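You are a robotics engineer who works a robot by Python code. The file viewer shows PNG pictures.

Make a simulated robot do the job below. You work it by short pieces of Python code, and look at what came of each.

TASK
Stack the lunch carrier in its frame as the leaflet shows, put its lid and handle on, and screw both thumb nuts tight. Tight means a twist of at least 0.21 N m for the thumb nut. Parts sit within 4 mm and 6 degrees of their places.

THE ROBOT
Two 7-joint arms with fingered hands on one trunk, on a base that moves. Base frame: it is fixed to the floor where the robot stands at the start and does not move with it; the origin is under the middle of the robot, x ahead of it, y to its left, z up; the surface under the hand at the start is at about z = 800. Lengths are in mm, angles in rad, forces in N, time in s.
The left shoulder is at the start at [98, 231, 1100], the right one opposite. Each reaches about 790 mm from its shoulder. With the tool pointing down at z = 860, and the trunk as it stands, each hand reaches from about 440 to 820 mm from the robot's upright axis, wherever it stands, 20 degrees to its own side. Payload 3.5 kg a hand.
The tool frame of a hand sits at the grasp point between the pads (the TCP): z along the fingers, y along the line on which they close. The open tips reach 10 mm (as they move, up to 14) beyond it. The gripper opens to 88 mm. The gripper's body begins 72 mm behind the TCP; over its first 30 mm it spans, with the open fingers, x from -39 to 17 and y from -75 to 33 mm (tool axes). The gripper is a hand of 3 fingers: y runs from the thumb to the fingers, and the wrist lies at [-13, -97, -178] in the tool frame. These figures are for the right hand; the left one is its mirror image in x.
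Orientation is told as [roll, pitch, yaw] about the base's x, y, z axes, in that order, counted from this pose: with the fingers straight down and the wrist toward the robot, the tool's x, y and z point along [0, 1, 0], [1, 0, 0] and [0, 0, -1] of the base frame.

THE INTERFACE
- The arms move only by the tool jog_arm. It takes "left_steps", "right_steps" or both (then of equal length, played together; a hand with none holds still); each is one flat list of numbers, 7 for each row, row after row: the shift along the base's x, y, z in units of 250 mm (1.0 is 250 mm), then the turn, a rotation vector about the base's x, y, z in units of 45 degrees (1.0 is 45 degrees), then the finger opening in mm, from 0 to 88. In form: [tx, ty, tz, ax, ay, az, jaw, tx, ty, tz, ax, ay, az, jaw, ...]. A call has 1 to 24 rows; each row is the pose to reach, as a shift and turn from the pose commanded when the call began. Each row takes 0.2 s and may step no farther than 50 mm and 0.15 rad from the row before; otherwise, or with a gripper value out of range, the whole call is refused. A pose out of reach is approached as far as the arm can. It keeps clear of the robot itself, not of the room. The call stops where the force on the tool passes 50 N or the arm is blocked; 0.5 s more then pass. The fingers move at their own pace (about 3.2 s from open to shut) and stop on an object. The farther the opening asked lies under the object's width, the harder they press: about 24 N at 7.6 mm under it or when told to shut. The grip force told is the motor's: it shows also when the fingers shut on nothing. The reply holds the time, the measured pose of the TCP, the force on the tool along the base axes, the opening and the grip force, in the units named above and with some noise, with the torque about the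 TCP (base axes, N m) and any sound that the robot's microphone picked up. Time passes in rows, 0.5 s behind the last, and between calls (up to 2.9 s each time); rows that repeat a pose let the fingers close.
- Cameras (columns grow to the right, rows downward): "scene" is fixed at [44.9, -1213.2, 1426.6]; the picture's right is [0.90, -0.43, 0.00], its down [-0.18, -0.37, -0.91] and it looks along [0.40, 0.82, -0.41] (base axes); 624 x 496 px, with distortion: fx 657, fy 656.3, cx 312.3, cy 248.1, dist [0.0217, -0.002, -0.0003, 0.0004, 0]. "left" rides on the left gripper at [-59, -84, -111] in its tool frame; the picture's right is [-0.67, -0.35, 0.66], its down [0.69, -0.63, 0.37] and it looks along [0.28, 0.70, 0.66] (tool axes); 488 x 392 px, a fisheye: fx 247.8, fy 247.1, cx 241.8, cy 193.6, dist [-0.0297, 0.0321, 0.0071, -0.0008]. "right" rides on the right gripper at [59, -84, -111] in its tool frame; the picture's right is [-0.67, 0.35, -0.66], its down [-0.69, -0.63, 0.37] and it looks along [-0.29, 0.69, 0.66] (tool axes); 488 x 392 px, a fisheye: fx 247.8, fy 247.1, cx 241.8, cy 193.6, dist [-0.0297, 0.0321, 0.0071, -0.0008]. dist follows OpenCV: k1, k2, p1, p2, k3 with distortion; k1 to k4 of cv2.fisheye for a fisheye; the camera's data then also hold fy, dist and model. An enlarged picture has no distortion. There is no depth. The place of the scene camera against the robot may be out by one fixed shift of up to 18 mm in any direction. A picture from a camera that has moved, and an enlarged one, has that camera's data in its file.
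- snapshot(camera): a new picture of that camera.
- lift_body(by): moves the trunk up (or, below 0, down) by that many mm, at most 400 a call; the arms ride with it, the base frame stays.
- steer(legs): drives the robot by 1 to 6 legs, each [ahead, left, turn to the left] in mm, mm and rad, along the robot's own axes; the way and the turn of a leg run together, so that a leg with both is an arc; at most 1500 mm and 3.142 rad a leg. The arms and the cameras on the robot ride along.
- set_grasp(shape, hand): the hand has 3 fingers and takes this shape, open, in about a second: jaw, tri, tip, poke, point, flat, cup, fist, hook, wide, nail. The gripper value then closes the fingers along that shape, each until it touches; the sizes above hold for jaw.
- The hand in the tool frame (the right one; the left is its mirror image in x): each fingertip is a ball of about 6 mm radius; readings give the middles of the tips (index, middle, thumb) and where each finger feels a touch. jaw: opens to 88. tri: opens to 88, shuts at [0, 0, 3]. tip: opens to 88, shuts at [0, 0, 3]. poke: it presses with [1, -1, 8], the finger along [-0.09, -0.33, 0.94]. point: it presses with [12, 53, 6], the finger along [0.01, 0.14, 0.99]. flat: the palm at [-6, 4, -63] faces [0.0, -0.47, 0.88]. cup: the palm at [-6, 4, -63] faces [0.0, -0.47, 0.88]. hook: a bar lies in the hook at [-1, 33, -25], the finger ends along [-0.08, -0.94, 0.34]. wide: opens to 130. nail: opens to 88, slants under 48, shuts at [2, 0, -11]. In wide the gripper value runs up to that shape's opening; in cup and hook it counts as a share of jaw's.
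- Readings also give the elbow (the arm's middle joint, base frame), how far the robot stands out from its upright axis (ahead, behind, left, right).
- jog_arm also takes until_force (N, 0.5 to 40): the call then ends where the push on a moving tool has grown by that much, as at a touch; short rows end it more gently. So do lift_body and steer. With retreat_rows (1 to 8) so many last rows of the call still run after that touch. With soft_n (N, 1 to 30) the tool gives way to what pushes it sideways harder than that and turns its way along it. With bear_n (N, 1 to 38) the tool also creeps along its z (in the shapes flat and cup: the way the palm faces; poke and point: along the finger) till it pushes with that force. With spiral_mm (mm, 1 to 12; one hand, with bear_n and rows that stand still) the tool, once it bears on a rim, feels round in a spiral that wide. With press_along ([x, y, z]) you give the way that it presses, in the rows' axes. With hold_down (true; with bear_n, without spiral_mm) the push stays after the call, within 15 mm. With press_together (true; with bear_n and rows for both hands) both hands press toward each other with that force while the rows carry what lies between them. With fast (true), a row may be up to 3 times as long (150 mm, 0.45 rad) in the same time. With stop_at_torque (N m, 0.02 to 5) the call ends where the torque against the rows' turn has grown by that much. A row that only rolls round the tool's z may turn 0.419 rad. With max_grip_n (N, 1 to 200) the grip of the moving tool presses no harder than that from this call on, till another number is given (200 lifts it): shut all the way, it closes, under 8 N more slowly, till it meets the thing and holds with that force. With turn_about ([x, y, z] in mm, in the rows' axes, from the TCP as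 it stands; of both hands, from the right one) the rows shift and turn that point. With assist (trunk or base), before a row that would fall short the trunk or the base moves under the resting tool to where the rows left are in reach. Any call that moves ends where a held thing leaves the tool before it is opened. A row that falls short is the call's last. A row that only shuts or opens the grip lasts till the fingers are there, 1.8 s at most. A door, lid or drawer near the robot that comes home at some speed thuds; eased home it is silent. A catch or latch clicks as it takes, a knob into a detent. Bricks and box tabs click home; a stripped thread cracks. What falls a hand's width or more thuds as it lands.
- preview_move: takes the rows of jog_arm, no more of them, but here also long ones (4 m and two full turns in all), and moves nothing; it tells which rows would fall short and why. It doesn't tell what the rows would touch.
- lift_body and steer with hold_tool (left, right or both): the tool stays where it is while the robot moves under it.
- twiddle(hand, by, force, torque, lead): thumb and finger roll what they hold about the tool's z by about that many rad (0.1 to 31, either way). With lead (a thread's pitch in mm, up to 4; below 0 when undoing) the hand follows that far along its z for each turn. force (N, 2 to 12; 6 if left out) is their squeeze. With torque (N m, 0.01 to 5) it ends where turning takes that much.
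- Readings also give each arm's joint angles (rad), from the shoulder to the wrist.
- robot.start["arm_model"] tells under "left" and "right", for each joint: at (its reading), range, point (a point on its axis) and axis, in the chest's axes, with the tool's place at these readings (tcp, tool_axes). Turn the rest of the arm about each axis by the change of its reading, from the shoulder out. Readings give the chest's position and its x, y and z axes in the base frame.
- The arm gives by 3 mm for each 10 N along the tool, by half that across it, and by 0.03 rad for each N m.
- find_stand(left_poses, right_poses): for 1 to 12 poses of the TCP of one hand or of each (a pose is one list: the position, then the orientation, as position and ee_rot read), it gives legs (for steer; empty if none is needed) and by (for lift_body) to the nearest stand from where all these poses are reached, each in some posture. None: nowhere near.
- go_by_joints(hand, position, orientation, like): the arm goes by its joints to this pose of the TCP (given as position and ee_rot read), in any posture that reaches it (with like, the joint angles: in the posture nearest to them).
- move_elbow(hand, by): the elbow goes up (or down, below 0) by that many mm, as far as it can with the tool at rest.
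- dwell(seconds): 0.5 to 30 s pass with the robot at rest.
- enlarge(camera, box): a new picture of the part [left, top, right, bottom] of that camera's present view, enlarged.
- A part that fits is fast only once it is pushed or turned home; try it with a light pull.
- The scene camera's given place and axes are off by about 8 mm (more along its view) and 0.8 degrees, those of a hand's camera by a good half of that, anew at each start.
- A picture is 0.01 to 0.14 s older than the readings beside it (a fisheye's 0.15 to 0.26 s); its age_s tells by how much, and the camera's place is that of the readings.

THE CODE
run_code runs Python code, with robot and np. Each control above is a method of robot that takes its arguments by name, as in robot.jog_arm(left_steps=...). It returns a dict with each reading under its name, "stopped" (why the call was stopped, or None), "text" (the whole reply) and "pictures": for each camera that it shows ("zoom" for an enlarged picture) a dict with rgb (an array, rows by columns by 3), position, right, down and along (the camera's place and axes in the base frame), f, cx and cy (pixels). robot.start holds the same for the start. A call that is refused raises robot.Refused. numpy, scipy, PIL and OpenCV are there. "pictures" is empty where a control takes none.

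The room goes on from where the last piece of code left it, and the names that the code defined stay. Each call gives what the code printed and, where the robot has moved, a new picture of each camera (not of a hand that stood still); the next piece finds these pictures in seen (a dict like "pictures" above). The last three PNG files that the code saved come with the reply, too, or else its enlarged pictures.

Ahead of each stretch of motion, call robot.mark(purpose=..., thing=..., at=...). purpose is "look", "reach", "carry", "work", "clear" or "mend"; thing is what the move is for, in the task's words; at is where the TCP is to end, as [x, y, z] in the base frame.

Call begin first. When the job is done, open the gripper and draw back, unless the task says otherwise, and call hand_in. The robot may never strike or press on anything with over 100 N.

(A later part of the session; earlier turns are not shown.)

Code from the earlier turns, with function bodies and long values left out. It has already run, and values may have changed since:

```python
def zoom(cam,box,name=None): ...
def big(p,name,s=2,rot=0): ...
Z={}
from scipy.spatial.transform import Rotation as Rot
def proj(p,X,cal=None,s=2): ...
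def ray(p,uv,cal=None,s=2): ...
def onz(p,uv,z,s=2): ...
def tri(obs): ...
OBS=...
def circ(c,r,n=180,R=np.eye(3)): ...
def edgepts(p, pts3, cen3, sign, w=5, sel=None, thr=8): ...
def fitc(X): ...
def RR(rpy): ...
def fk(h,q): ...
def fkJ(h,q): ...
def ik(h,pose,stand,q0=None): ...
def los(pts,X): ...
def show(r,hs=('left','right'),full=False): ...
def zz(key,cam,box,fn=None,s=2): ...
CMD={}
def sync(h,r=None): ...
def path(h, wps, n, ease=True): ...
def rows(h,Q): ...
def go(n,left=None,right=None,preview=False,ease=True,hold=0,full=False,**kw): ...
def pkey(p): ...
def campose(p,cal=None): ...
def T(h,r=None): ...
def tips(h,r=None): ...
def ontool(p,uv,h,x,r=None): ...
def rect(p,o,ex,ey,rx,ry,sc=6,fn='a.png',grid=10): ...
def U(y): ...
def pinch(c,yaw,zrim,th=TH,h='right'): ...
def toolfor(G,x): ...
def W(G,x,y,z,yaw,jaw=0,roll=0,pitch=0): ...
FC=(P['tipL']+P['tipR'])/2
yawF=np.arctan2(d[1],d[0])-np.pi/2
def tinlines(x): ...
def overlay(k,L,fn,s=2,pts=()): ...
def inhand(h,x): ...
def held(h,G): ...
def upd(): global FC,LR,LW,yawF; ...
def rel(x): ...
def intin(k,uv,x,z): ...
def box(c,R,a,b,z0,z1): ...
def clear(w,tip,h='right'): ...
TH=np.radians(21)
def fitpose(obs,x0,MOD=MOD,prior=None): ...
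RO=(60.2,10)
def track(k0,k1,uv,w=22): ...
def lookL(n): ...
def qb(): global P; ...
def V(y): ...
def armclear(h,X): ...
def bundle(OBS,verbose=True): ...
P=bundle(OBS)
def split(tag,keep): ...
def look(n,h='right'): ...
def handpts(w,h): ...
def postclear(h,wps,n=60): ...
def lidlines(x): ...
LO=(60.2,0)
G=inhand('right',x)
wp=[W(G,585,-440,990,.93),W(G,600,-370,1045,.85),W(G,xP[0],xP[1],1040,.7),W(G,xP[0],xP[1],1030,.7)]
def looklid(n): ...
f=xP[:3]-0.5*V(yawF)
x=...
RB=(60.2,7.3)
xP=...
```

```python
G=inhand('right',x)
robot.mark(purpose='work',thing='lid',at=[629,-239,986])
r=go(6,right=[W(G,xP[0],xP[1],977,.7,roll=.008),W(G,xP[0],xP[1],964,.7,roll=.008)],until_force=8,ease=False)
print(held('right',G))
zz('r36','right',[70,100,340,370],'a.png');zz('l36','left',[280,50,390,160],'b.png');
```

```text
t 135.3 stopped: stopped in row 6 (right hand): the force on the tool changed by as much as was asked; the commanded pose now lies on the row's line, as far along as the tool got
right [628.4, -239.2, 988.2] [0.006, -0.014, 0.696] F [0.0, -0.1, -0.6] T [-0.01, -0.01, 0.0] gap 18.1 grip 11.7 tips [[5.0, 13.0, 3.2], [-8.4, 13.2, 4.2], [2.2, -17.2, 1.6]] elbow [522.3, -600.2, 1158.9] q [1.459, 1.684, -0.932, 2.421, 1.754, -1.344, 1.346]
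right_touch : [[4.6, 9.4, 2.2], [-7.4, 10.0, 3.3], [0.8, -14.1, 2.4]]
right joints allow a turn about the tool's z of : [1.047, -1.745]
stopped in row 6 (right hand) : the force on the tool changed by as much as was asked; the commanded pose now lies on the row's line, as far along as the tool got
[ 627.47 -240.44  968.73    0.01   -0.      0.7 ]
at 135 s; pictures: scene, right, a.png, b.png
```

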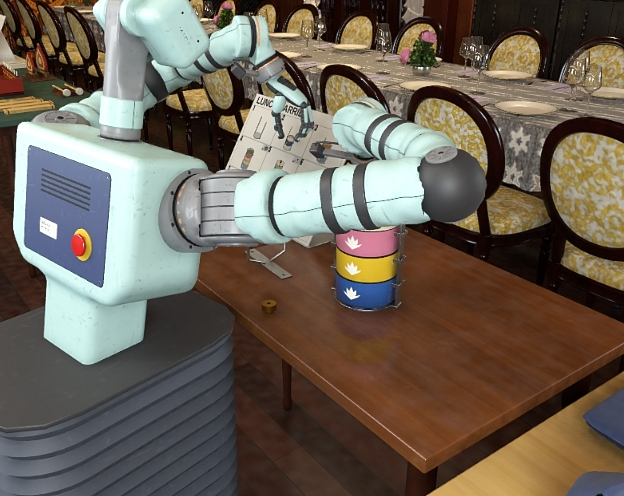

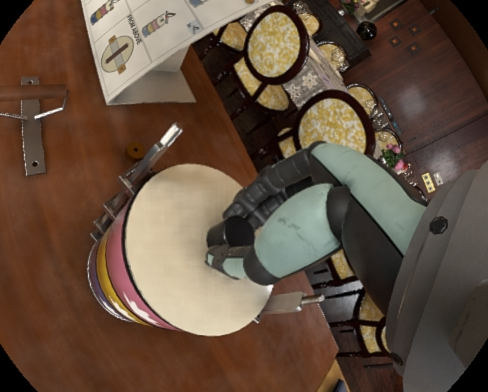

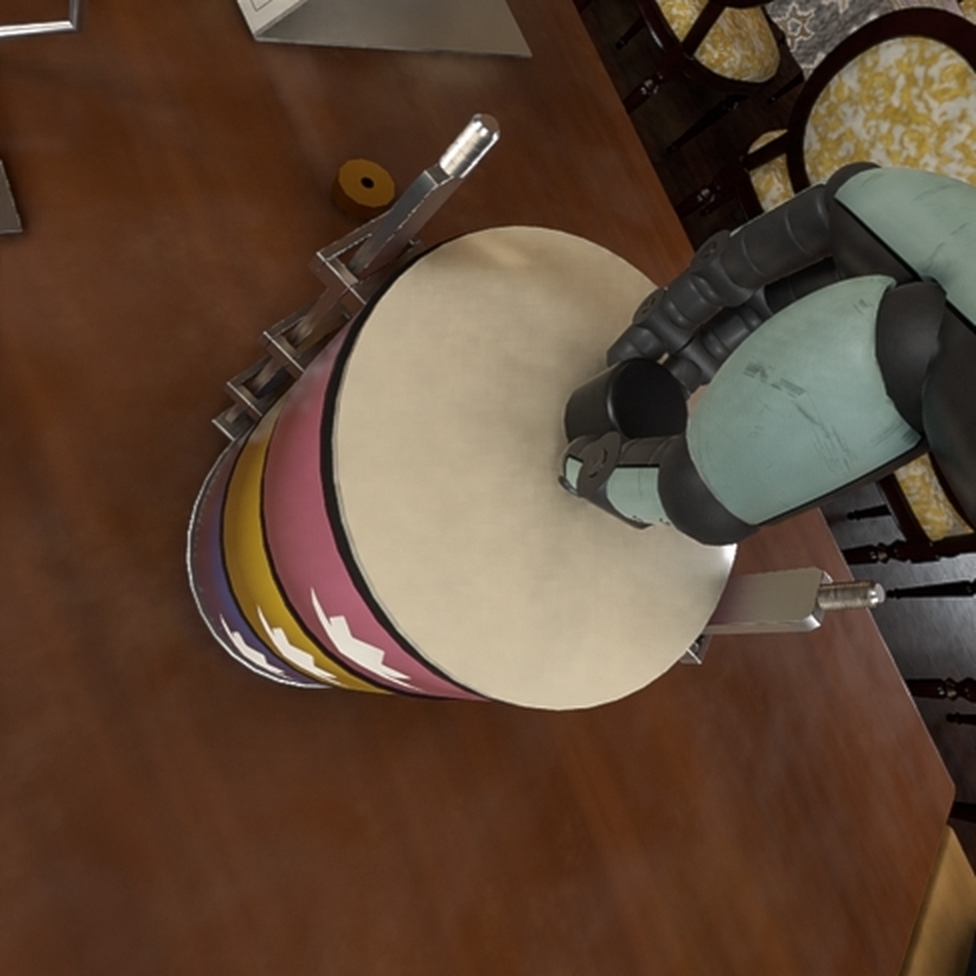

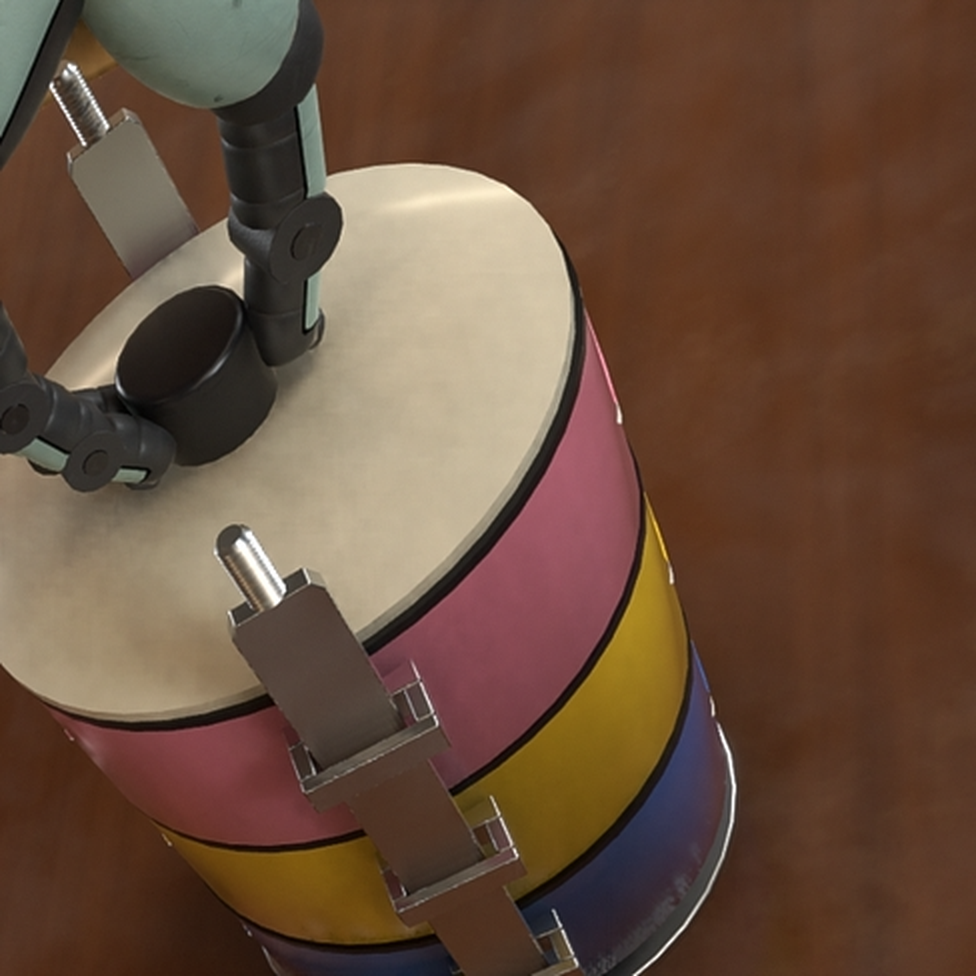

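```python
e1=tri([('s_han',(356,152)),('l_han',(528,517))]);e2=tri([('s_han',(775,46)),('r24a',(316,48))]);HC=(P['H1']+P['H2'])/2;d=P['H1']-P['H2'];yawH=np.arctan2(d[1],d[0])-np.pi/2
print(e1,e2,HC,np.degrees(yawH),np.linalg.norm(d))
p=CMD['right'][0].copy();a=CMD['right'][1].copy()
robot.mark(purpose='clear',thing='lid',at=[720,-420,1055])
r=go(1,right=[[*p,*a,40]],hold=3,ease=False)
yL=yawH-np.pi/2;zH=(e1[2]+e2[2])/2;gH=np.r_[HC[:2],zH+1.5]-RR([0,0,yL])@[1,-1,0]
wr=[[p[0]+1,p[1]-1,1035,*a,40],[665,-300,1068,0,.15,.62,40],[720,-420,1055,0,TH,.5,40]]
wl=[[gH[0]+10,gH[1],980,0,0,yL+.15,42],[gH[0],gH[1],zH+32,0,0,yL,42]]
print(postclear('right',wr));go(16,left=wl+[[*gH,0,0,yL,42]],right=wr,preview=True)
```

```text
[462.61 -31.49 857.53] [552.18 -18.54 857.76] [506.9  -24.87 805.4 ] 8.369485349476614 136.1584488967979
t 137.3 stopped: None
right [628.4, -239.4, 988.3] [0.006, -0.014, 0.696] F [-1.2, 0.1, 0.1] T [0.01, -0.02, 0.01] gap 39.1 grip 0.1 tips [[4.6, 25.2, 2.8], [-9.3, 26.0, 2.1], [0.0, -27.2, 3.4]] elbow [522.3, -600.2, 1158.9] q [1.459, 1.684, -0.932, 2.421, 1.754, -1.344, 1.344]
left_mean force : [0.01, -0.14, -0.03]
right_mean force : [-0.17, 0.04, -0.06]
right joints allow a turn about the tool's z of : [1.047, -1.745]
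52.21616229022325
every row is in reach
left fingertips at the last pose, as now bent (base frame): [[504.0, -42.0, 856.0], [518.0, -40.0, 856.0], [504.0, -10.0, 857.0]]
right fingertips at the last pose, as now bent (base frame): [[738.0, -404.0, 1043.0], [746.0, -416.0, 1043.0], [698.0, -432.0, 1062.0]]
at 137 s; pictures: scene, right
```

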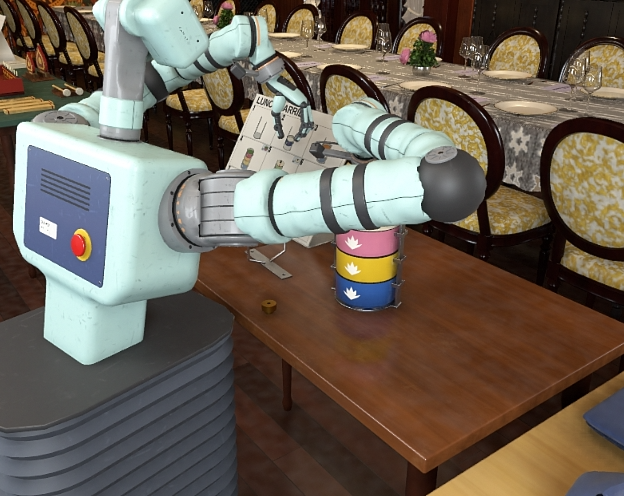

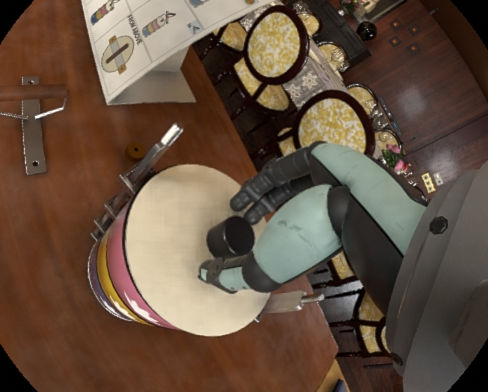

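```python
robot.mark(purpose='reach',thing='handle',at=[float(v) for v in gH])
r=go(16,left=wl,right=wr)
HM={'H1':[0,68,0],'H2':[0,-68,0],'c1':[-12.7,-81.1,0],'c2':[12.7,-81.1,0],'c3':[-12.7,81.1,0],'c4':[12.7,81.1,0],'e1':[-45.3,0,52.2],'e2':[45.3,0,52.2]}
Rh=Rot.from_euler('z',yawH).as_matrix();print([Rh.T@(P[n]-HC) for n in('c1','c2','c3')])
def hanlines(x):
    R=Rot.from_euler('xyz',x[3:]).as_matrix();m=lambda *n:x[:3]+np.array([HM[i] for i in n])@R.T
    return [m('c1','c2','c4','c3','c1'),m('e1','e2'),circ(m('H1')[0],4,30,R),circ(m('H2')[0],4,30,R)]
zz('l37','left',[190,120,400,330]);overlay('l37',hanlines(np.r_[HC,0,0,yawH]),'a.png')
zz('r37','right',[0,10,170,180],'b.png');zz('s37','scene',[315,195,435,315],'c.png');
```

```text
t 141.6 stopped: None
left [507.6, -26.7, 887.3] [0.0, -0.004, -1.42] F [1.1, -0.6, 0.6] T [-0.03, 0.01, 0.03] gap 40.9 grip 0.0 tips [[-4.8, 26.3, 3.5], [8.3, 25.6, 3.3], [0.0, -27.2, 1.8]] elbow [306.9, 259.3, 967.0] q [1.173, 0.7, -0.735, 1.953, 2.089, -1.676, -0.012]
right [721.2, -420.6, 1056.7] [-0.003, 0.364, 0.502] F [-1.0, -0.1, 0.1] T [0.02, 0.01, 0.02] gap 39.1 grip 0.1 tips [[5.0, 25.5, 3.5], [-9.3, 26.0, 2.1], [1.0, -27.7, 3.3]] elbow [486.6, -621.2, 1181.0] q [1.52, 1.829, -0.962, 1.749, 2.426, -1.869, 0.873]
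left joints allow a turn about the tool's z of : [1.222, -2.094]
right joints allow a turn about the tool's z of : [1.92, -0.698]
[array([-12.69, -81.07,  -0.06]), array([ 12.74, -81.01,  -0.11]), array([-13.25,  80.65,  -0.07])]
at 142 s; pictures: scene, right, left, a.png, b.png, c.png
```

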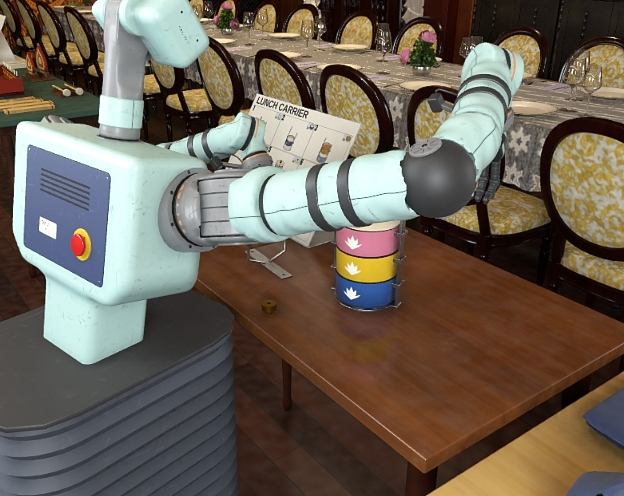

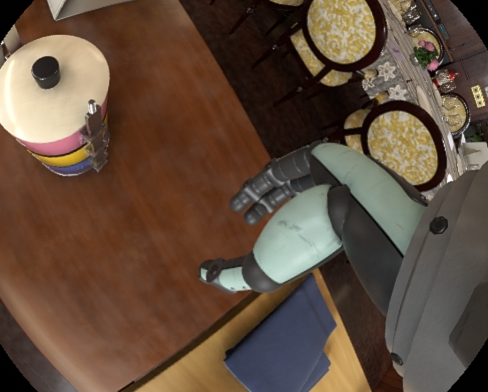

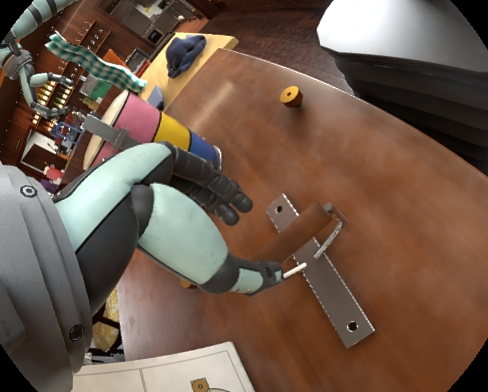

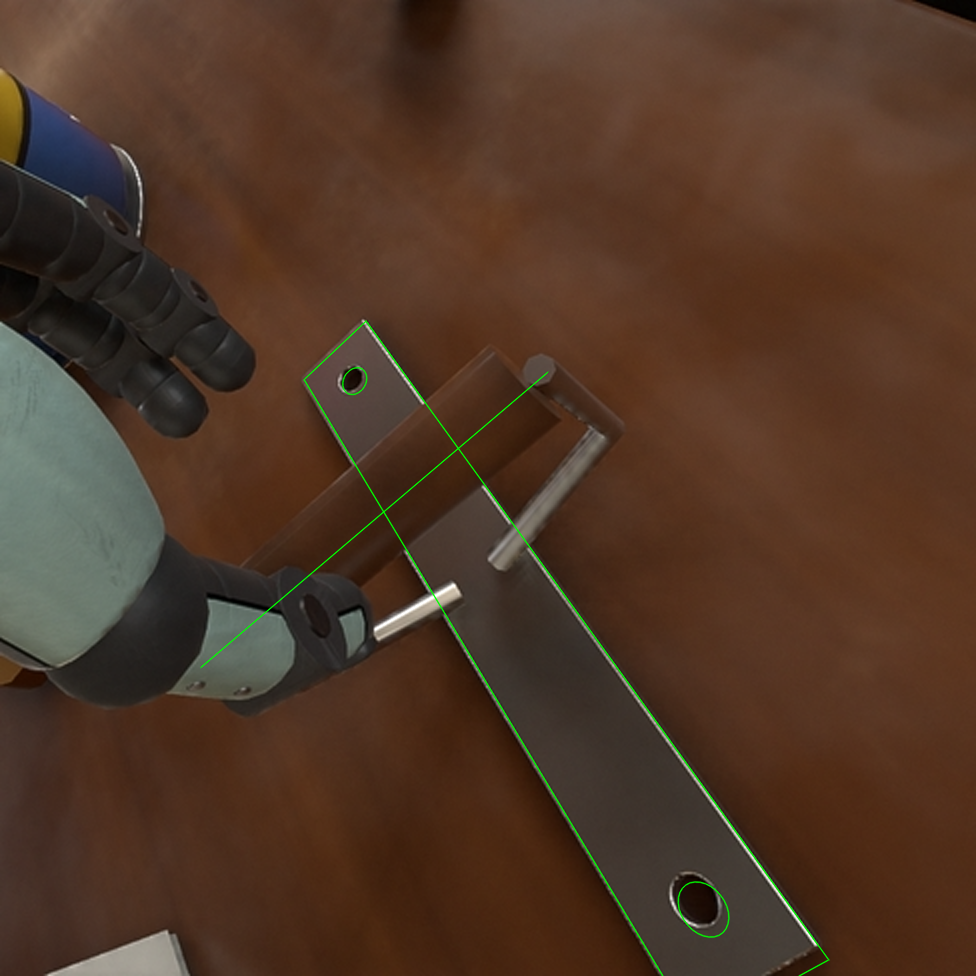

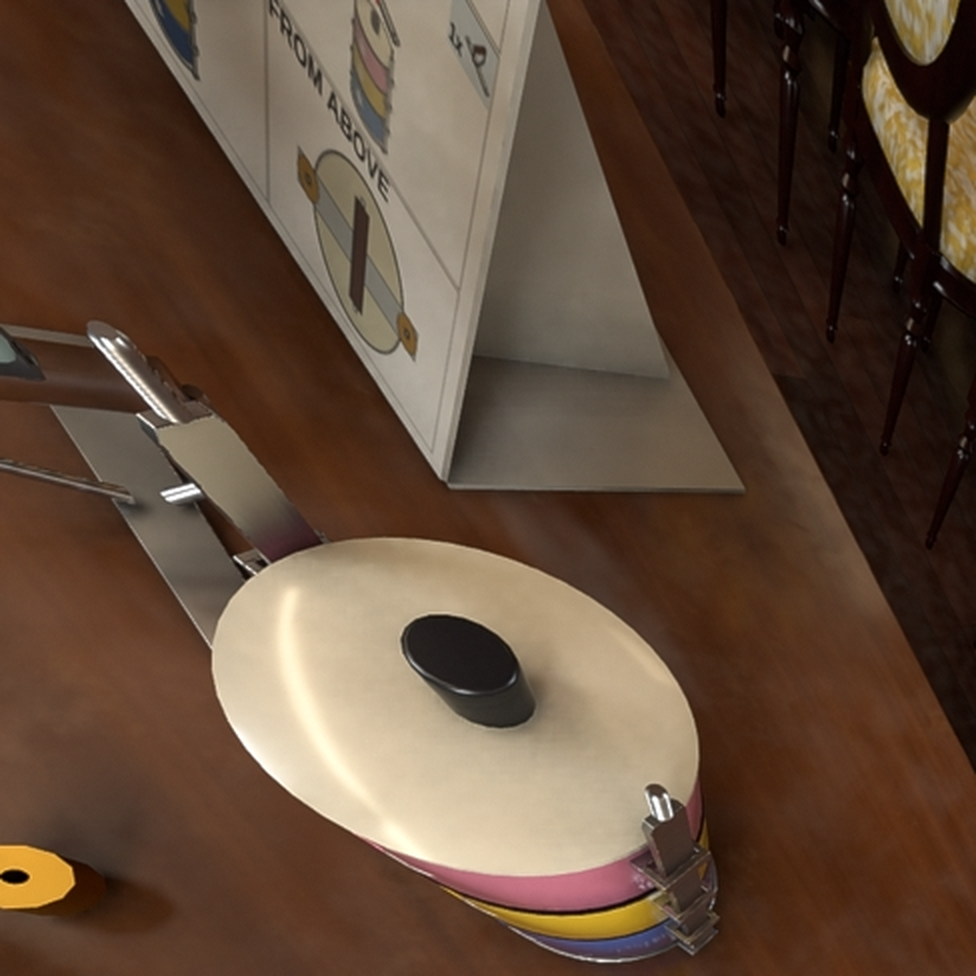

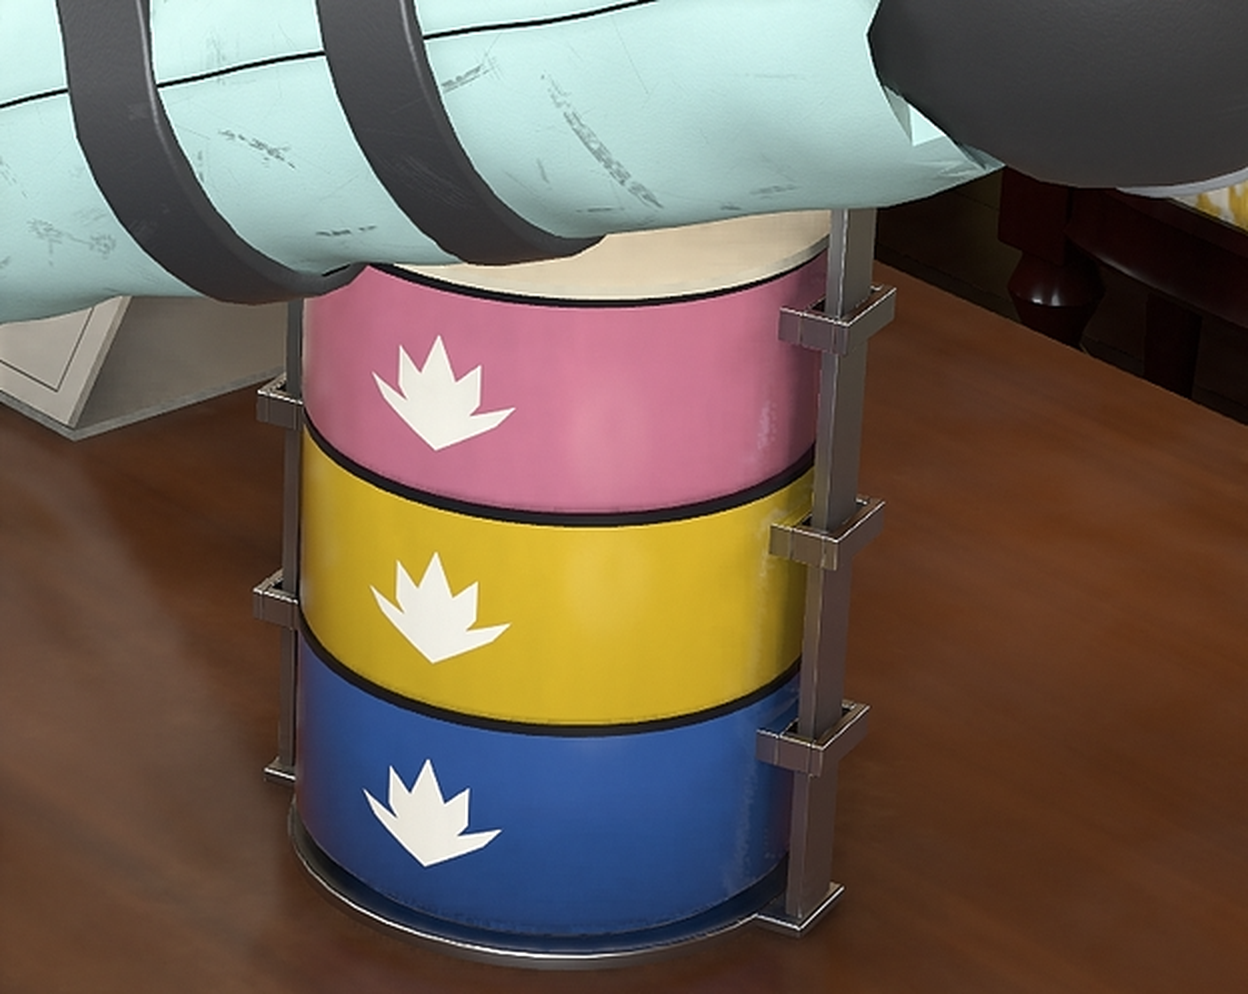

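```python
for n,u in dict(H1=(696,900),H2=(351,379),c1=(364,319),c2=(303,379),c3=(818,946)).items():OBS[n].append(('l37',u))
zz('l37n','left',[260,65,325,130],'c.png');print(proj(Z['l37n'],P['nut1']))
g=gH+[0,0.8,2.2]
r=go(5,left=[[*g,0,0,yL,36]])
r=go(1,left=[[*g,0,0,yL,0]],hold=1,max_grip_n=14)
G=inhand('left',np.r_[HC,0,0,yawH])
robot.mark(purpose='carry',thing='handle',at=[629,-239,1056])
r=go(7,left=[[g[0],g[1],g[2]+60,0,0,yL,0]],hold=2)
zz('l38','left',[210,130,430,350]);x=held('left',G);overlay('l38',hanlines(x),'a.png')
zz('s38','scene',[215,190,325,290]);overlay('s38',hanlines(x),'b.png')
```

```text
[420.98 486.63]
t 143.0 stopped: None
left [506.5, -24.5, 859.6] [0.0, -0.004, -1.42] F [-0.7, -0.3, -0.8] T [0.05, 0.01, 0.01] gap 36.4 grip 0.0 tips [[-5.4, 23.7, 2.9], [9.4, 24.7, 2.5], [1.0, -24.6, 1.8]] elbow [298.4, 256.4, 950.0] q [1.112, 0.684, -0.747, 1.944, 2.03, -1.653, -0.063]
left joints allow a turn about the tool's z of : [1.396, -2.094]
t 145.0 stopped: None
left [506.6, -24.2, 860.1] [0.0, -0.004, -1.42] F [-0.1, 0.6, 1.4] T [0.01, -0.01, 0.01] gap 12.9 grip 14.0 tips [[-5.7, 10.8, 2.5], [9.0, 12.3, 2.8], [0.1, -13.6, 2.7]] elbow [298.6, 257.1, 950.6] q [1.112, 0.686, -0.747, 1.943, 2.03, -1.655, -0.063]
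left_mean force : [-0.09, 0.11, 0.55]
left_touch : [[-5.0, 7.9, 4.6], [8.7, 8.1, 3.5], [-0.4, -9.5, 3.2]]
right_mean force : [0.15, 0.04, -0.14]
left joints allow a turn about the tool's z of : [1.396, -2.094]
t 146.9 stopped: None
left [507.1, -24.5, 921.0] [0.002, -0.004, -1.42] F [-0.3, -0.6, -0.6] T [0.0, 0.0, 0.01] gap 12.7 grip 14.3 tips [[-5.7, 10.8, 2.5], [9.0, 12.3, 2.8], [0.1, -13.6, 2.7]] elbow [314.1, 260.7, 989.6] q [1.253, 0.73, -0.717, 1.963, 2.173, -1.696, 0.045]
left_mean force : [0.52, 0.26, -0.98]
left_touch : [[-5.0, 7.9, 4.4], [9.2, 7.7, 4.3], [0.2, -9.1, 3.7]]
right_mean force : [-0.17, 0.24, 0.14]
left joints allow a turn about the tool's z of : [1.047, -2.094]
at 147 s; pictures: scene, left, c.png, a.png, b.png
```

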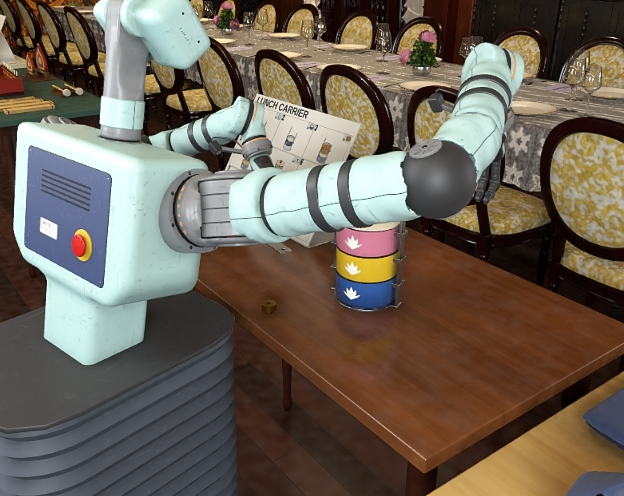

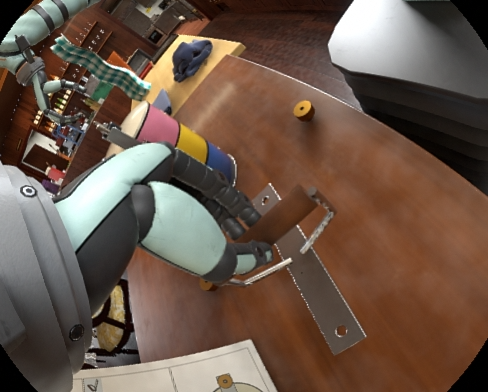

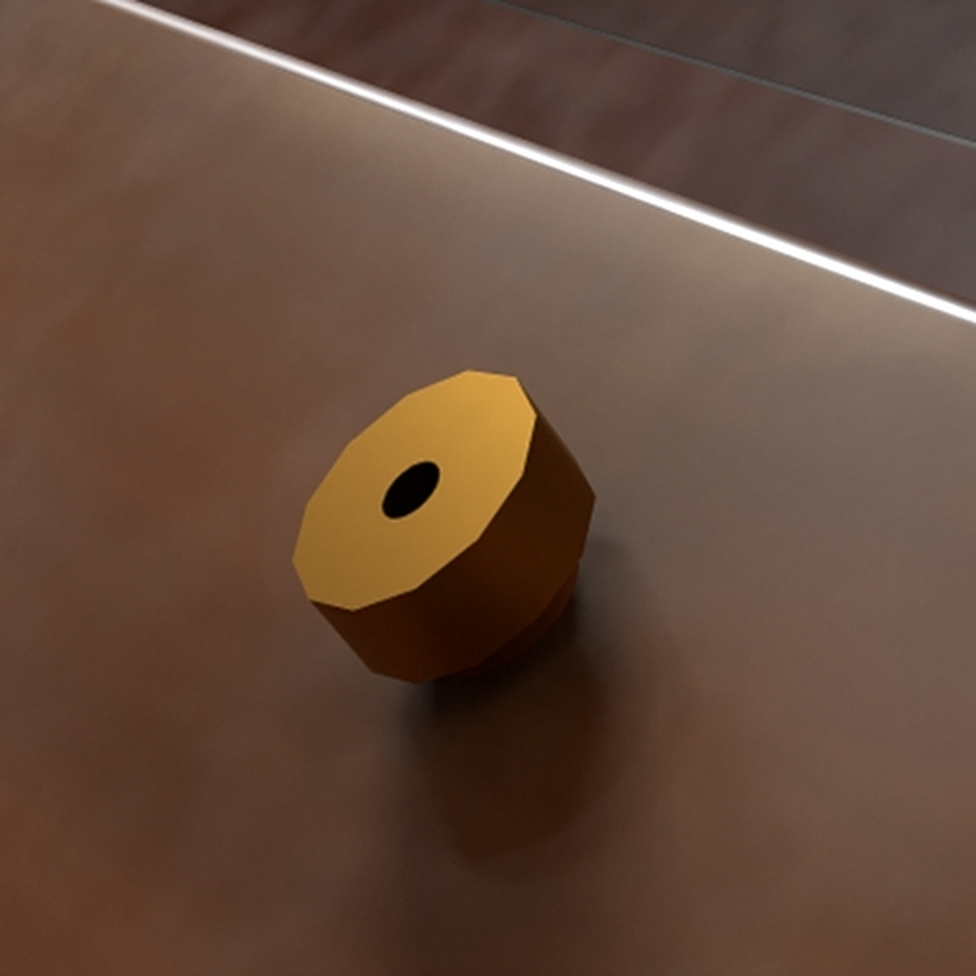

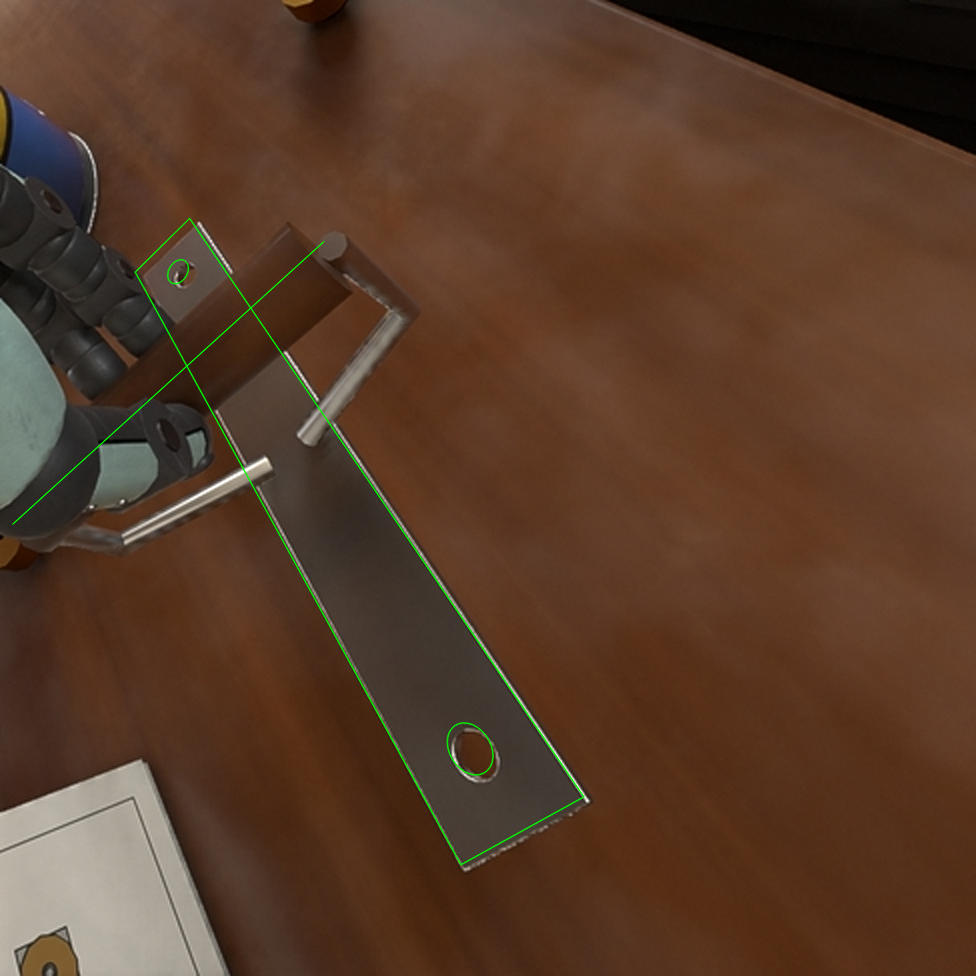

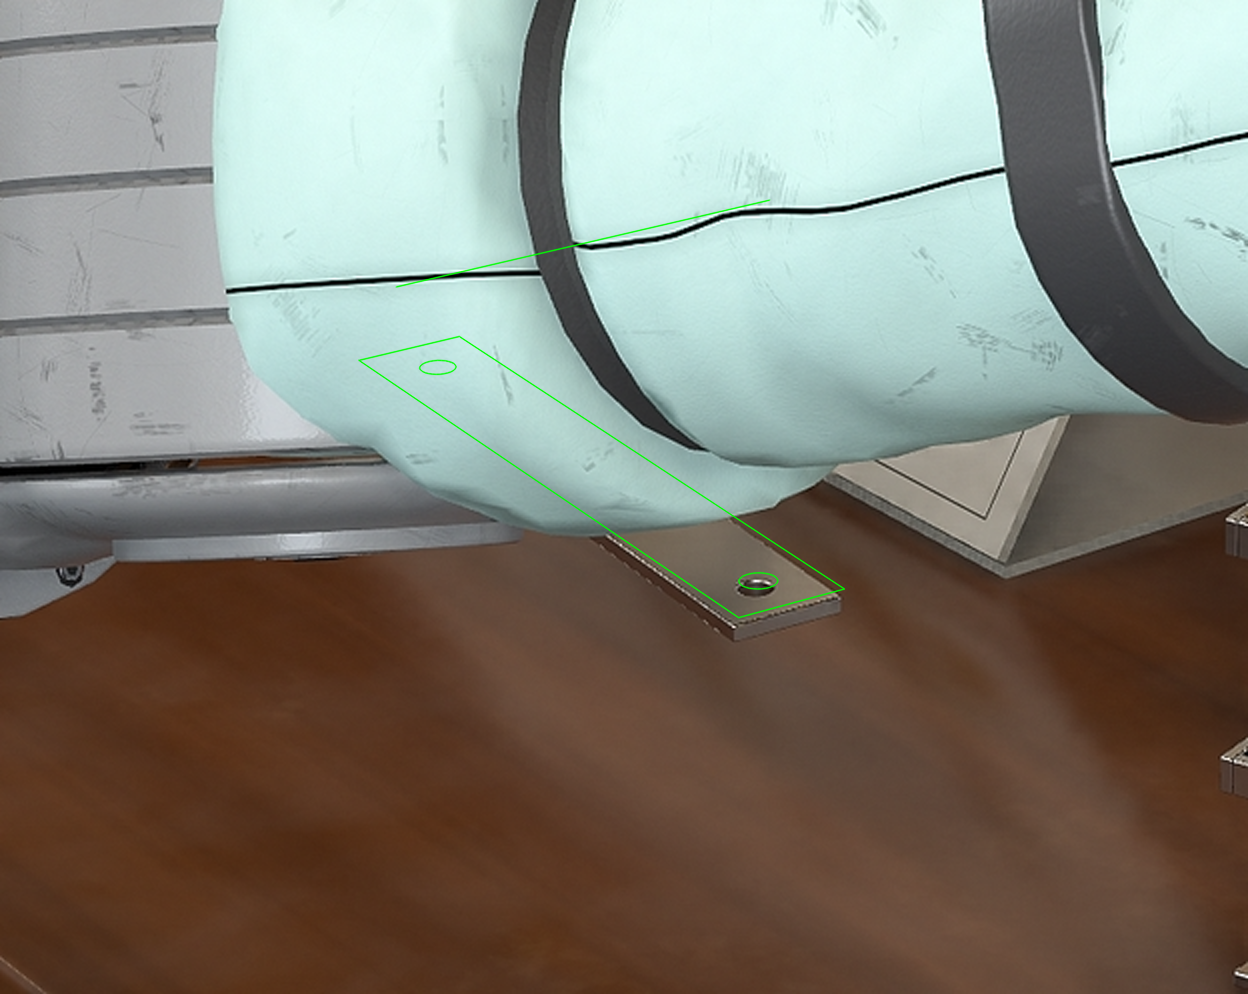

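```python
OBS['nut1'].append(('l37n',(411,490)))
wp=[W(G,518,-40,985,yawH+.05),W(G,560,-115,1045,.36),W(G,FC[0]-3,FC[1]+5,1040,yawF),W(G,FC[0],FC[1],1026,yawF)]
r=go(18,left=wp,hold=2)
def lookH(n):
    zz(f'l{n}','left',[230,160,390,365]);zz(f'r{n}','right',[0,10,130,140]);zz(f'l{n}b','left',[240,170,300,230]);x=held('left',G)
    for k,fn in((f'l{n}','a.png'),(f'r{n}','b.png'),(f'l{n}b','c.png')):overlay(k,[],fn,pts=[P['tipL'],P['tipR']])
    return x
x=lookH(39)
```

```text
t 151.0 stopped: None
left [629.1, -239.5, 1081.8] [-0.003, -0.001, -1.009] F [-0.3, -0.6, -1.0] T [0.03, 0.0, 0.01] gap 12.7 grip 14.3 tips [[-5.7, 10.8, 2.5], [9.8, 10.8, 3.1], [0.1, -13.6, 2.7]] elbow [426.6, 67.0, 1156.6] q [2.018, 0.187, -0.922, 1.189, 2.035, -1.534, 0.49]
left_mean force : [0.13, 0.0, -1.43]
left_touch : [[-4.9, 7.4, 3.6], [10.2, 8.4, 3.2], [0.1, -10.0, 2.7]]
right_mean force : [-0.73, -0.52, -0.45]
left joints allow a turn about the tool's z of : [0.524, -1.047]
at 151 s; pictures: scene, left, a.png, b.png, c.png
```

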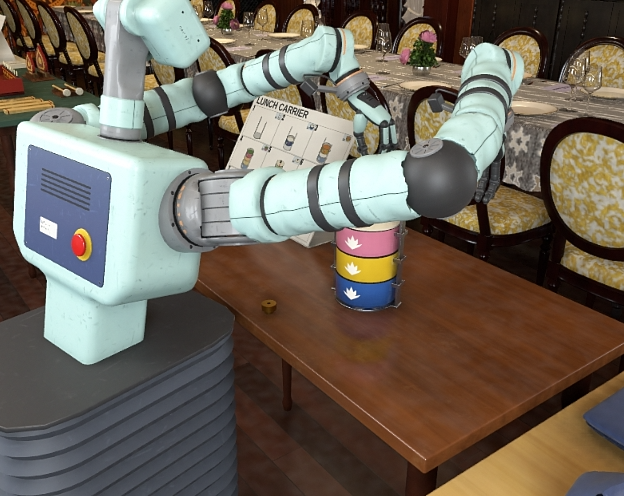

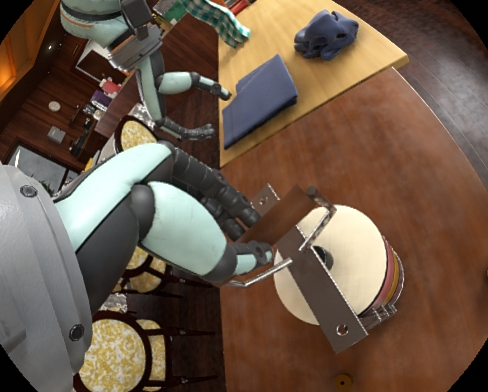

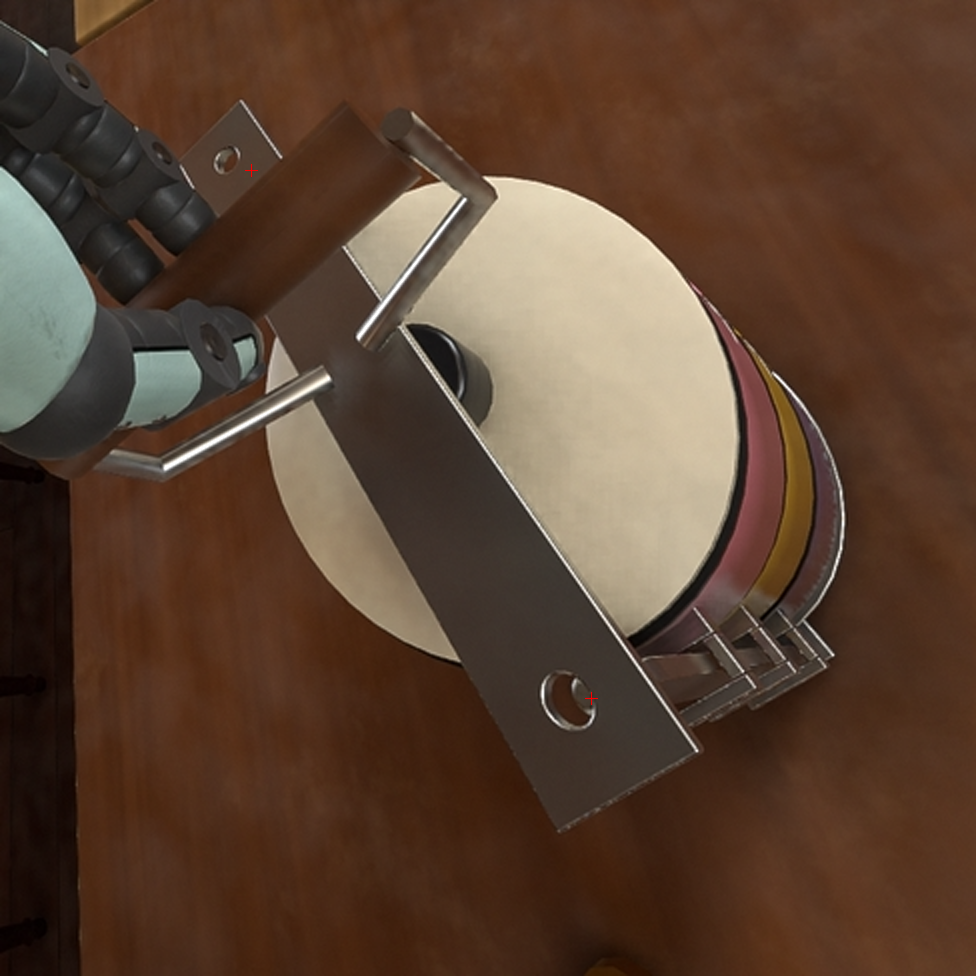

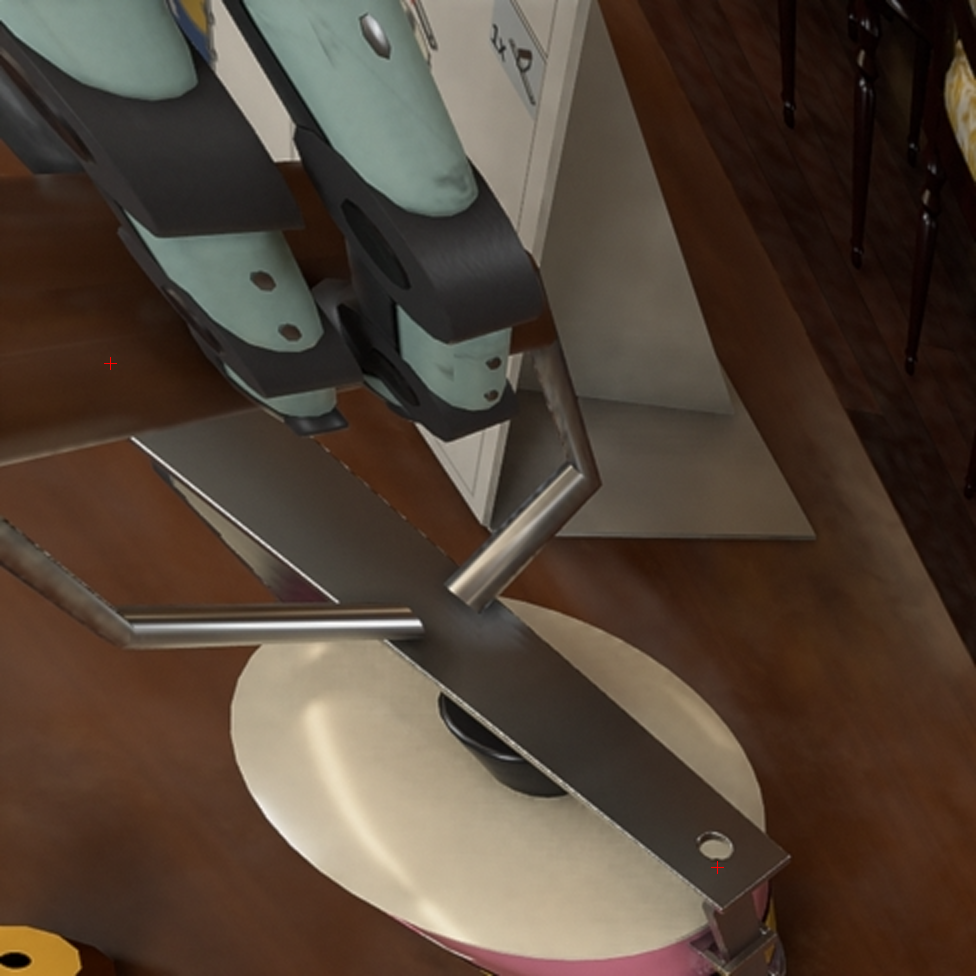

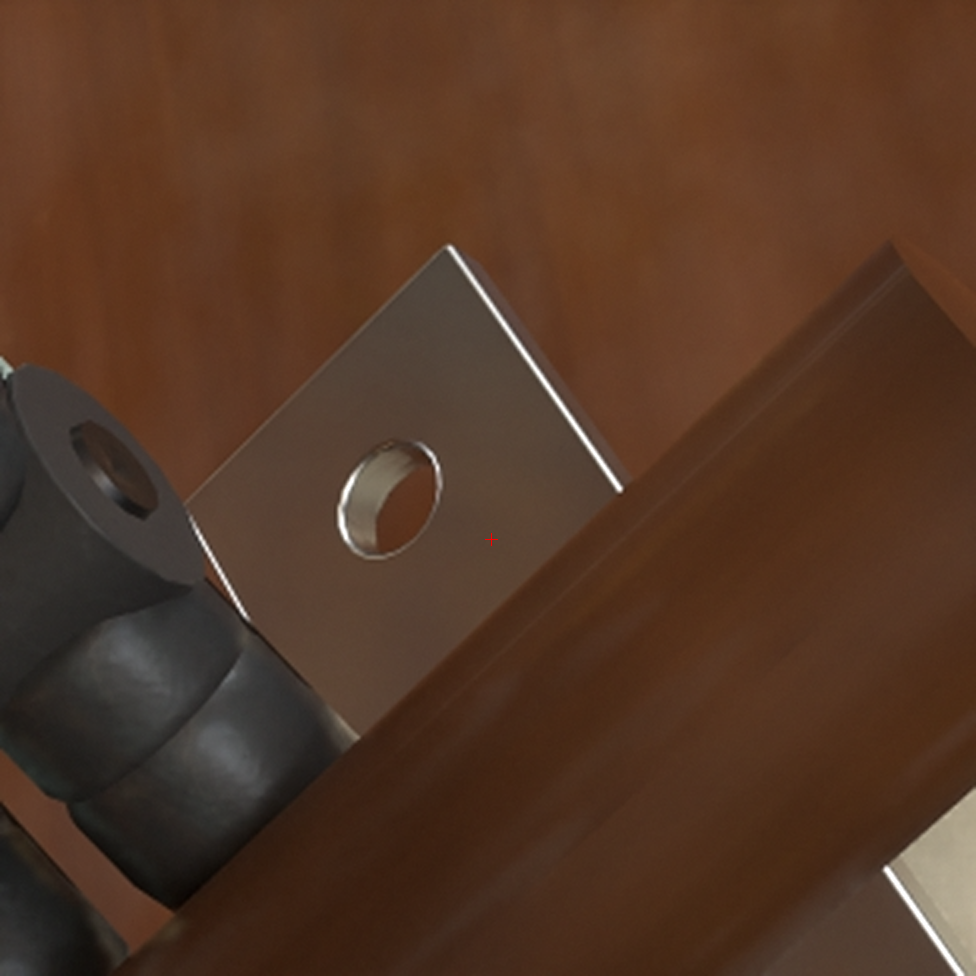

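```python
zz('l39n','left',[315,300,407,392],'a.png');print(proj(Z['l39n'],[P['nut2'],P['tipL']]))
zz('r39b','right',[65,75,125,135],'b.png');print(proj(Z['r39b'],P['tipR']))
print([pkey(Z[k]) for k in('r37','r39','r39b','l39','l39n','l39b')])
```

```text
[[312.77 683.06]
 [267.48 218.45]]
[489.12 499.97]
[('right', np.float64(658.0), np.float64(-388.0), np.float64(1188.6)), ('right', np.float64(658.1), np.float64(-388.0), np.float64(1188.5)), ('right', np.float64(658.1), np.float64(-388.0), np.float64(1188.5)), ('left', np.float64(535.3), np.float64(-200.0), np.float64(1193.7)), ('left', np.float64(535.3), np.float64(-200.0), np.float64(1193.7)), ('left', np.float64(535.3), np.float64(-200.0), np.float64(1193.7))]
at 151 s; pictures: a.png, b.png
```

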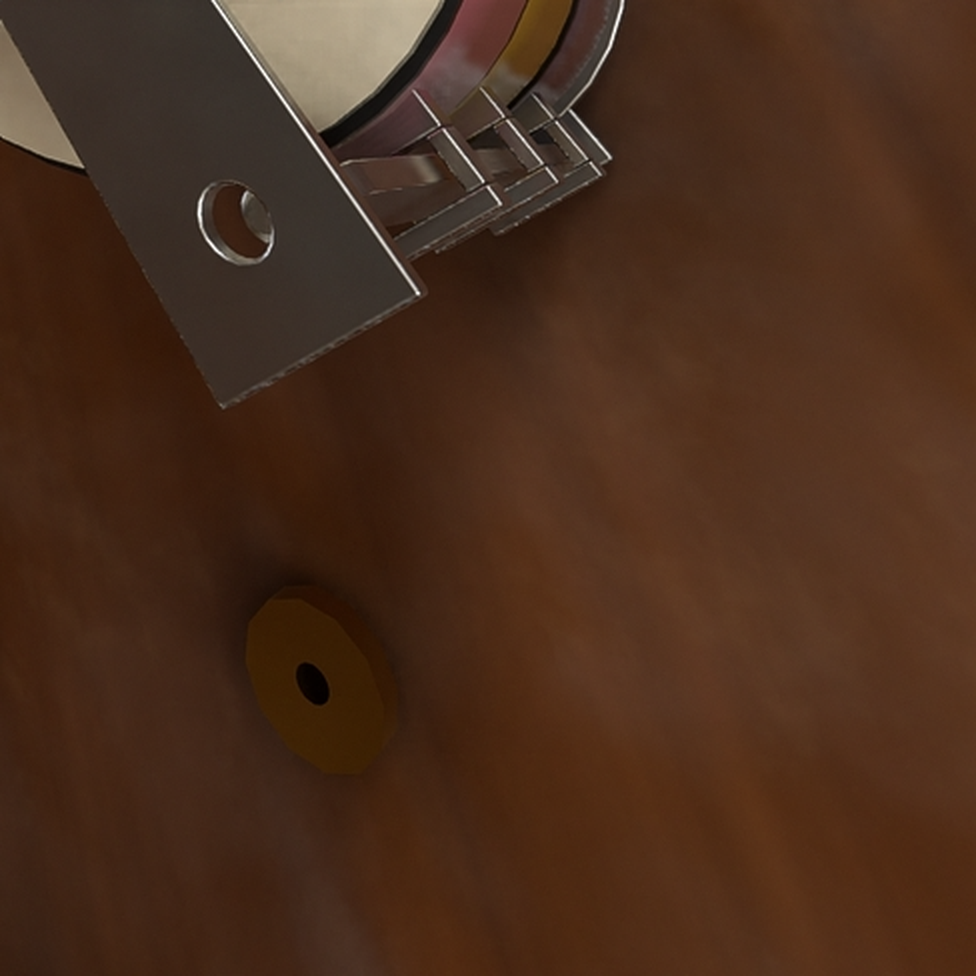

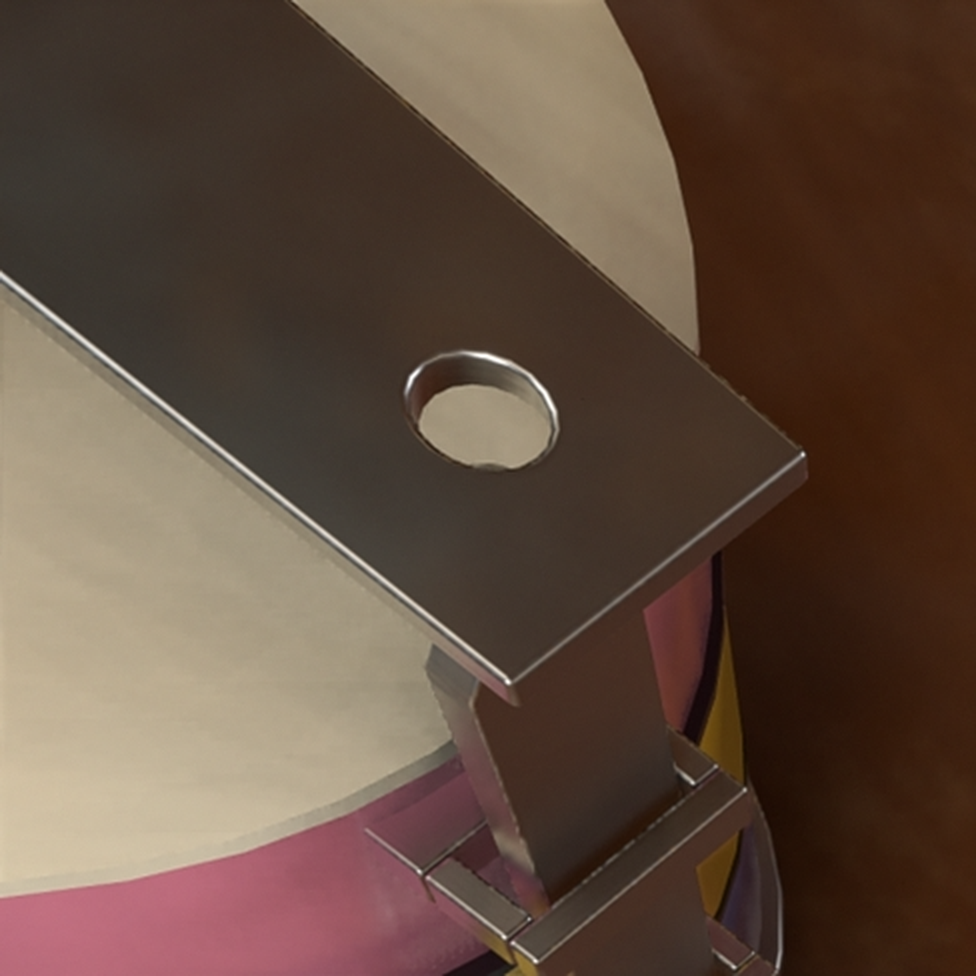

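```python
split('3',[])
for k in('position','right','down','along'):Z['r37'][k]=Z['r39'][k]
Z['r37'].pop('R',None)
OBS['tipL']=[('r37',(100,329)),('l36',(231,537)),('r36',(487,125)),('l39n',(266,214))];OBS['tipR']=[('r37',(654,792)),('r36',(879,593)),('l36',(61,72))]
OBS['leaf']+=[('r39',(815,536)),('r36',(532,55))];OBS['nut1'].append(('r39',(15,960)));OBS['nut2']+=[('r36',(367,183)),('l39n',(313,684))]
OBS['pk2']=[('l39n',(502,203)),('l36',(440,725)),('r36',(316,255)),('r37',(233,557))]
OBS['pk4']=[('r39b',(536,967)),('r36',(700,664)),('s37',(845,326))];OBS['pk3']=[('r39b',(747,790)),('s37',(896,288))]
OBS['footLn']=[('l39n',(612,159)),('r36',(211,421)),('s37',(265,768))]
OBS['h2']=[('l39b',(389,498)),('r39b',(481,410))];OBS['hc1']=[('l39b',(449,243)),('r39b',(509,687))]
qb();print(P['tipL'],P['tipR'],P['tipL3'],P['tipR3'])
x=fitpose([('l39b','H2',(389,498)),('r39b','H2',(481,410)),('l39b','c1',(449,243)),('r39b','c1',(509,687)),('r39b','c2',(806,453)),('l39n','H1',(235,222)),('l39n','c3',(423,295)),('l39n','c4',(222,408)),('l39','e1',(399,125))],x,MOD=HM);rel(x)
```

```text
[ 628.45 -239.88 1014.01] 32.294451465514044 135.82155331688293
[ 592.16 -182.47 1013.99] [ 664.73 -297.29 1014.03] [ 592.58 -182.17 1013.91] [ 665.15 -297.34 1014.01]
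fit [ 628.97 -239.44 1024.19] [ 0.17 -0.16 32.59] [0.13 0.16 0.3  0.19 0.19 0.1  0.31 0.25 0.12]
studs in tin frame [ -0.36  67.79 -10.4 ] [ -1.05 -68.03  -9.94]
at 151 s; pictures: none, as the robot has not moved
```

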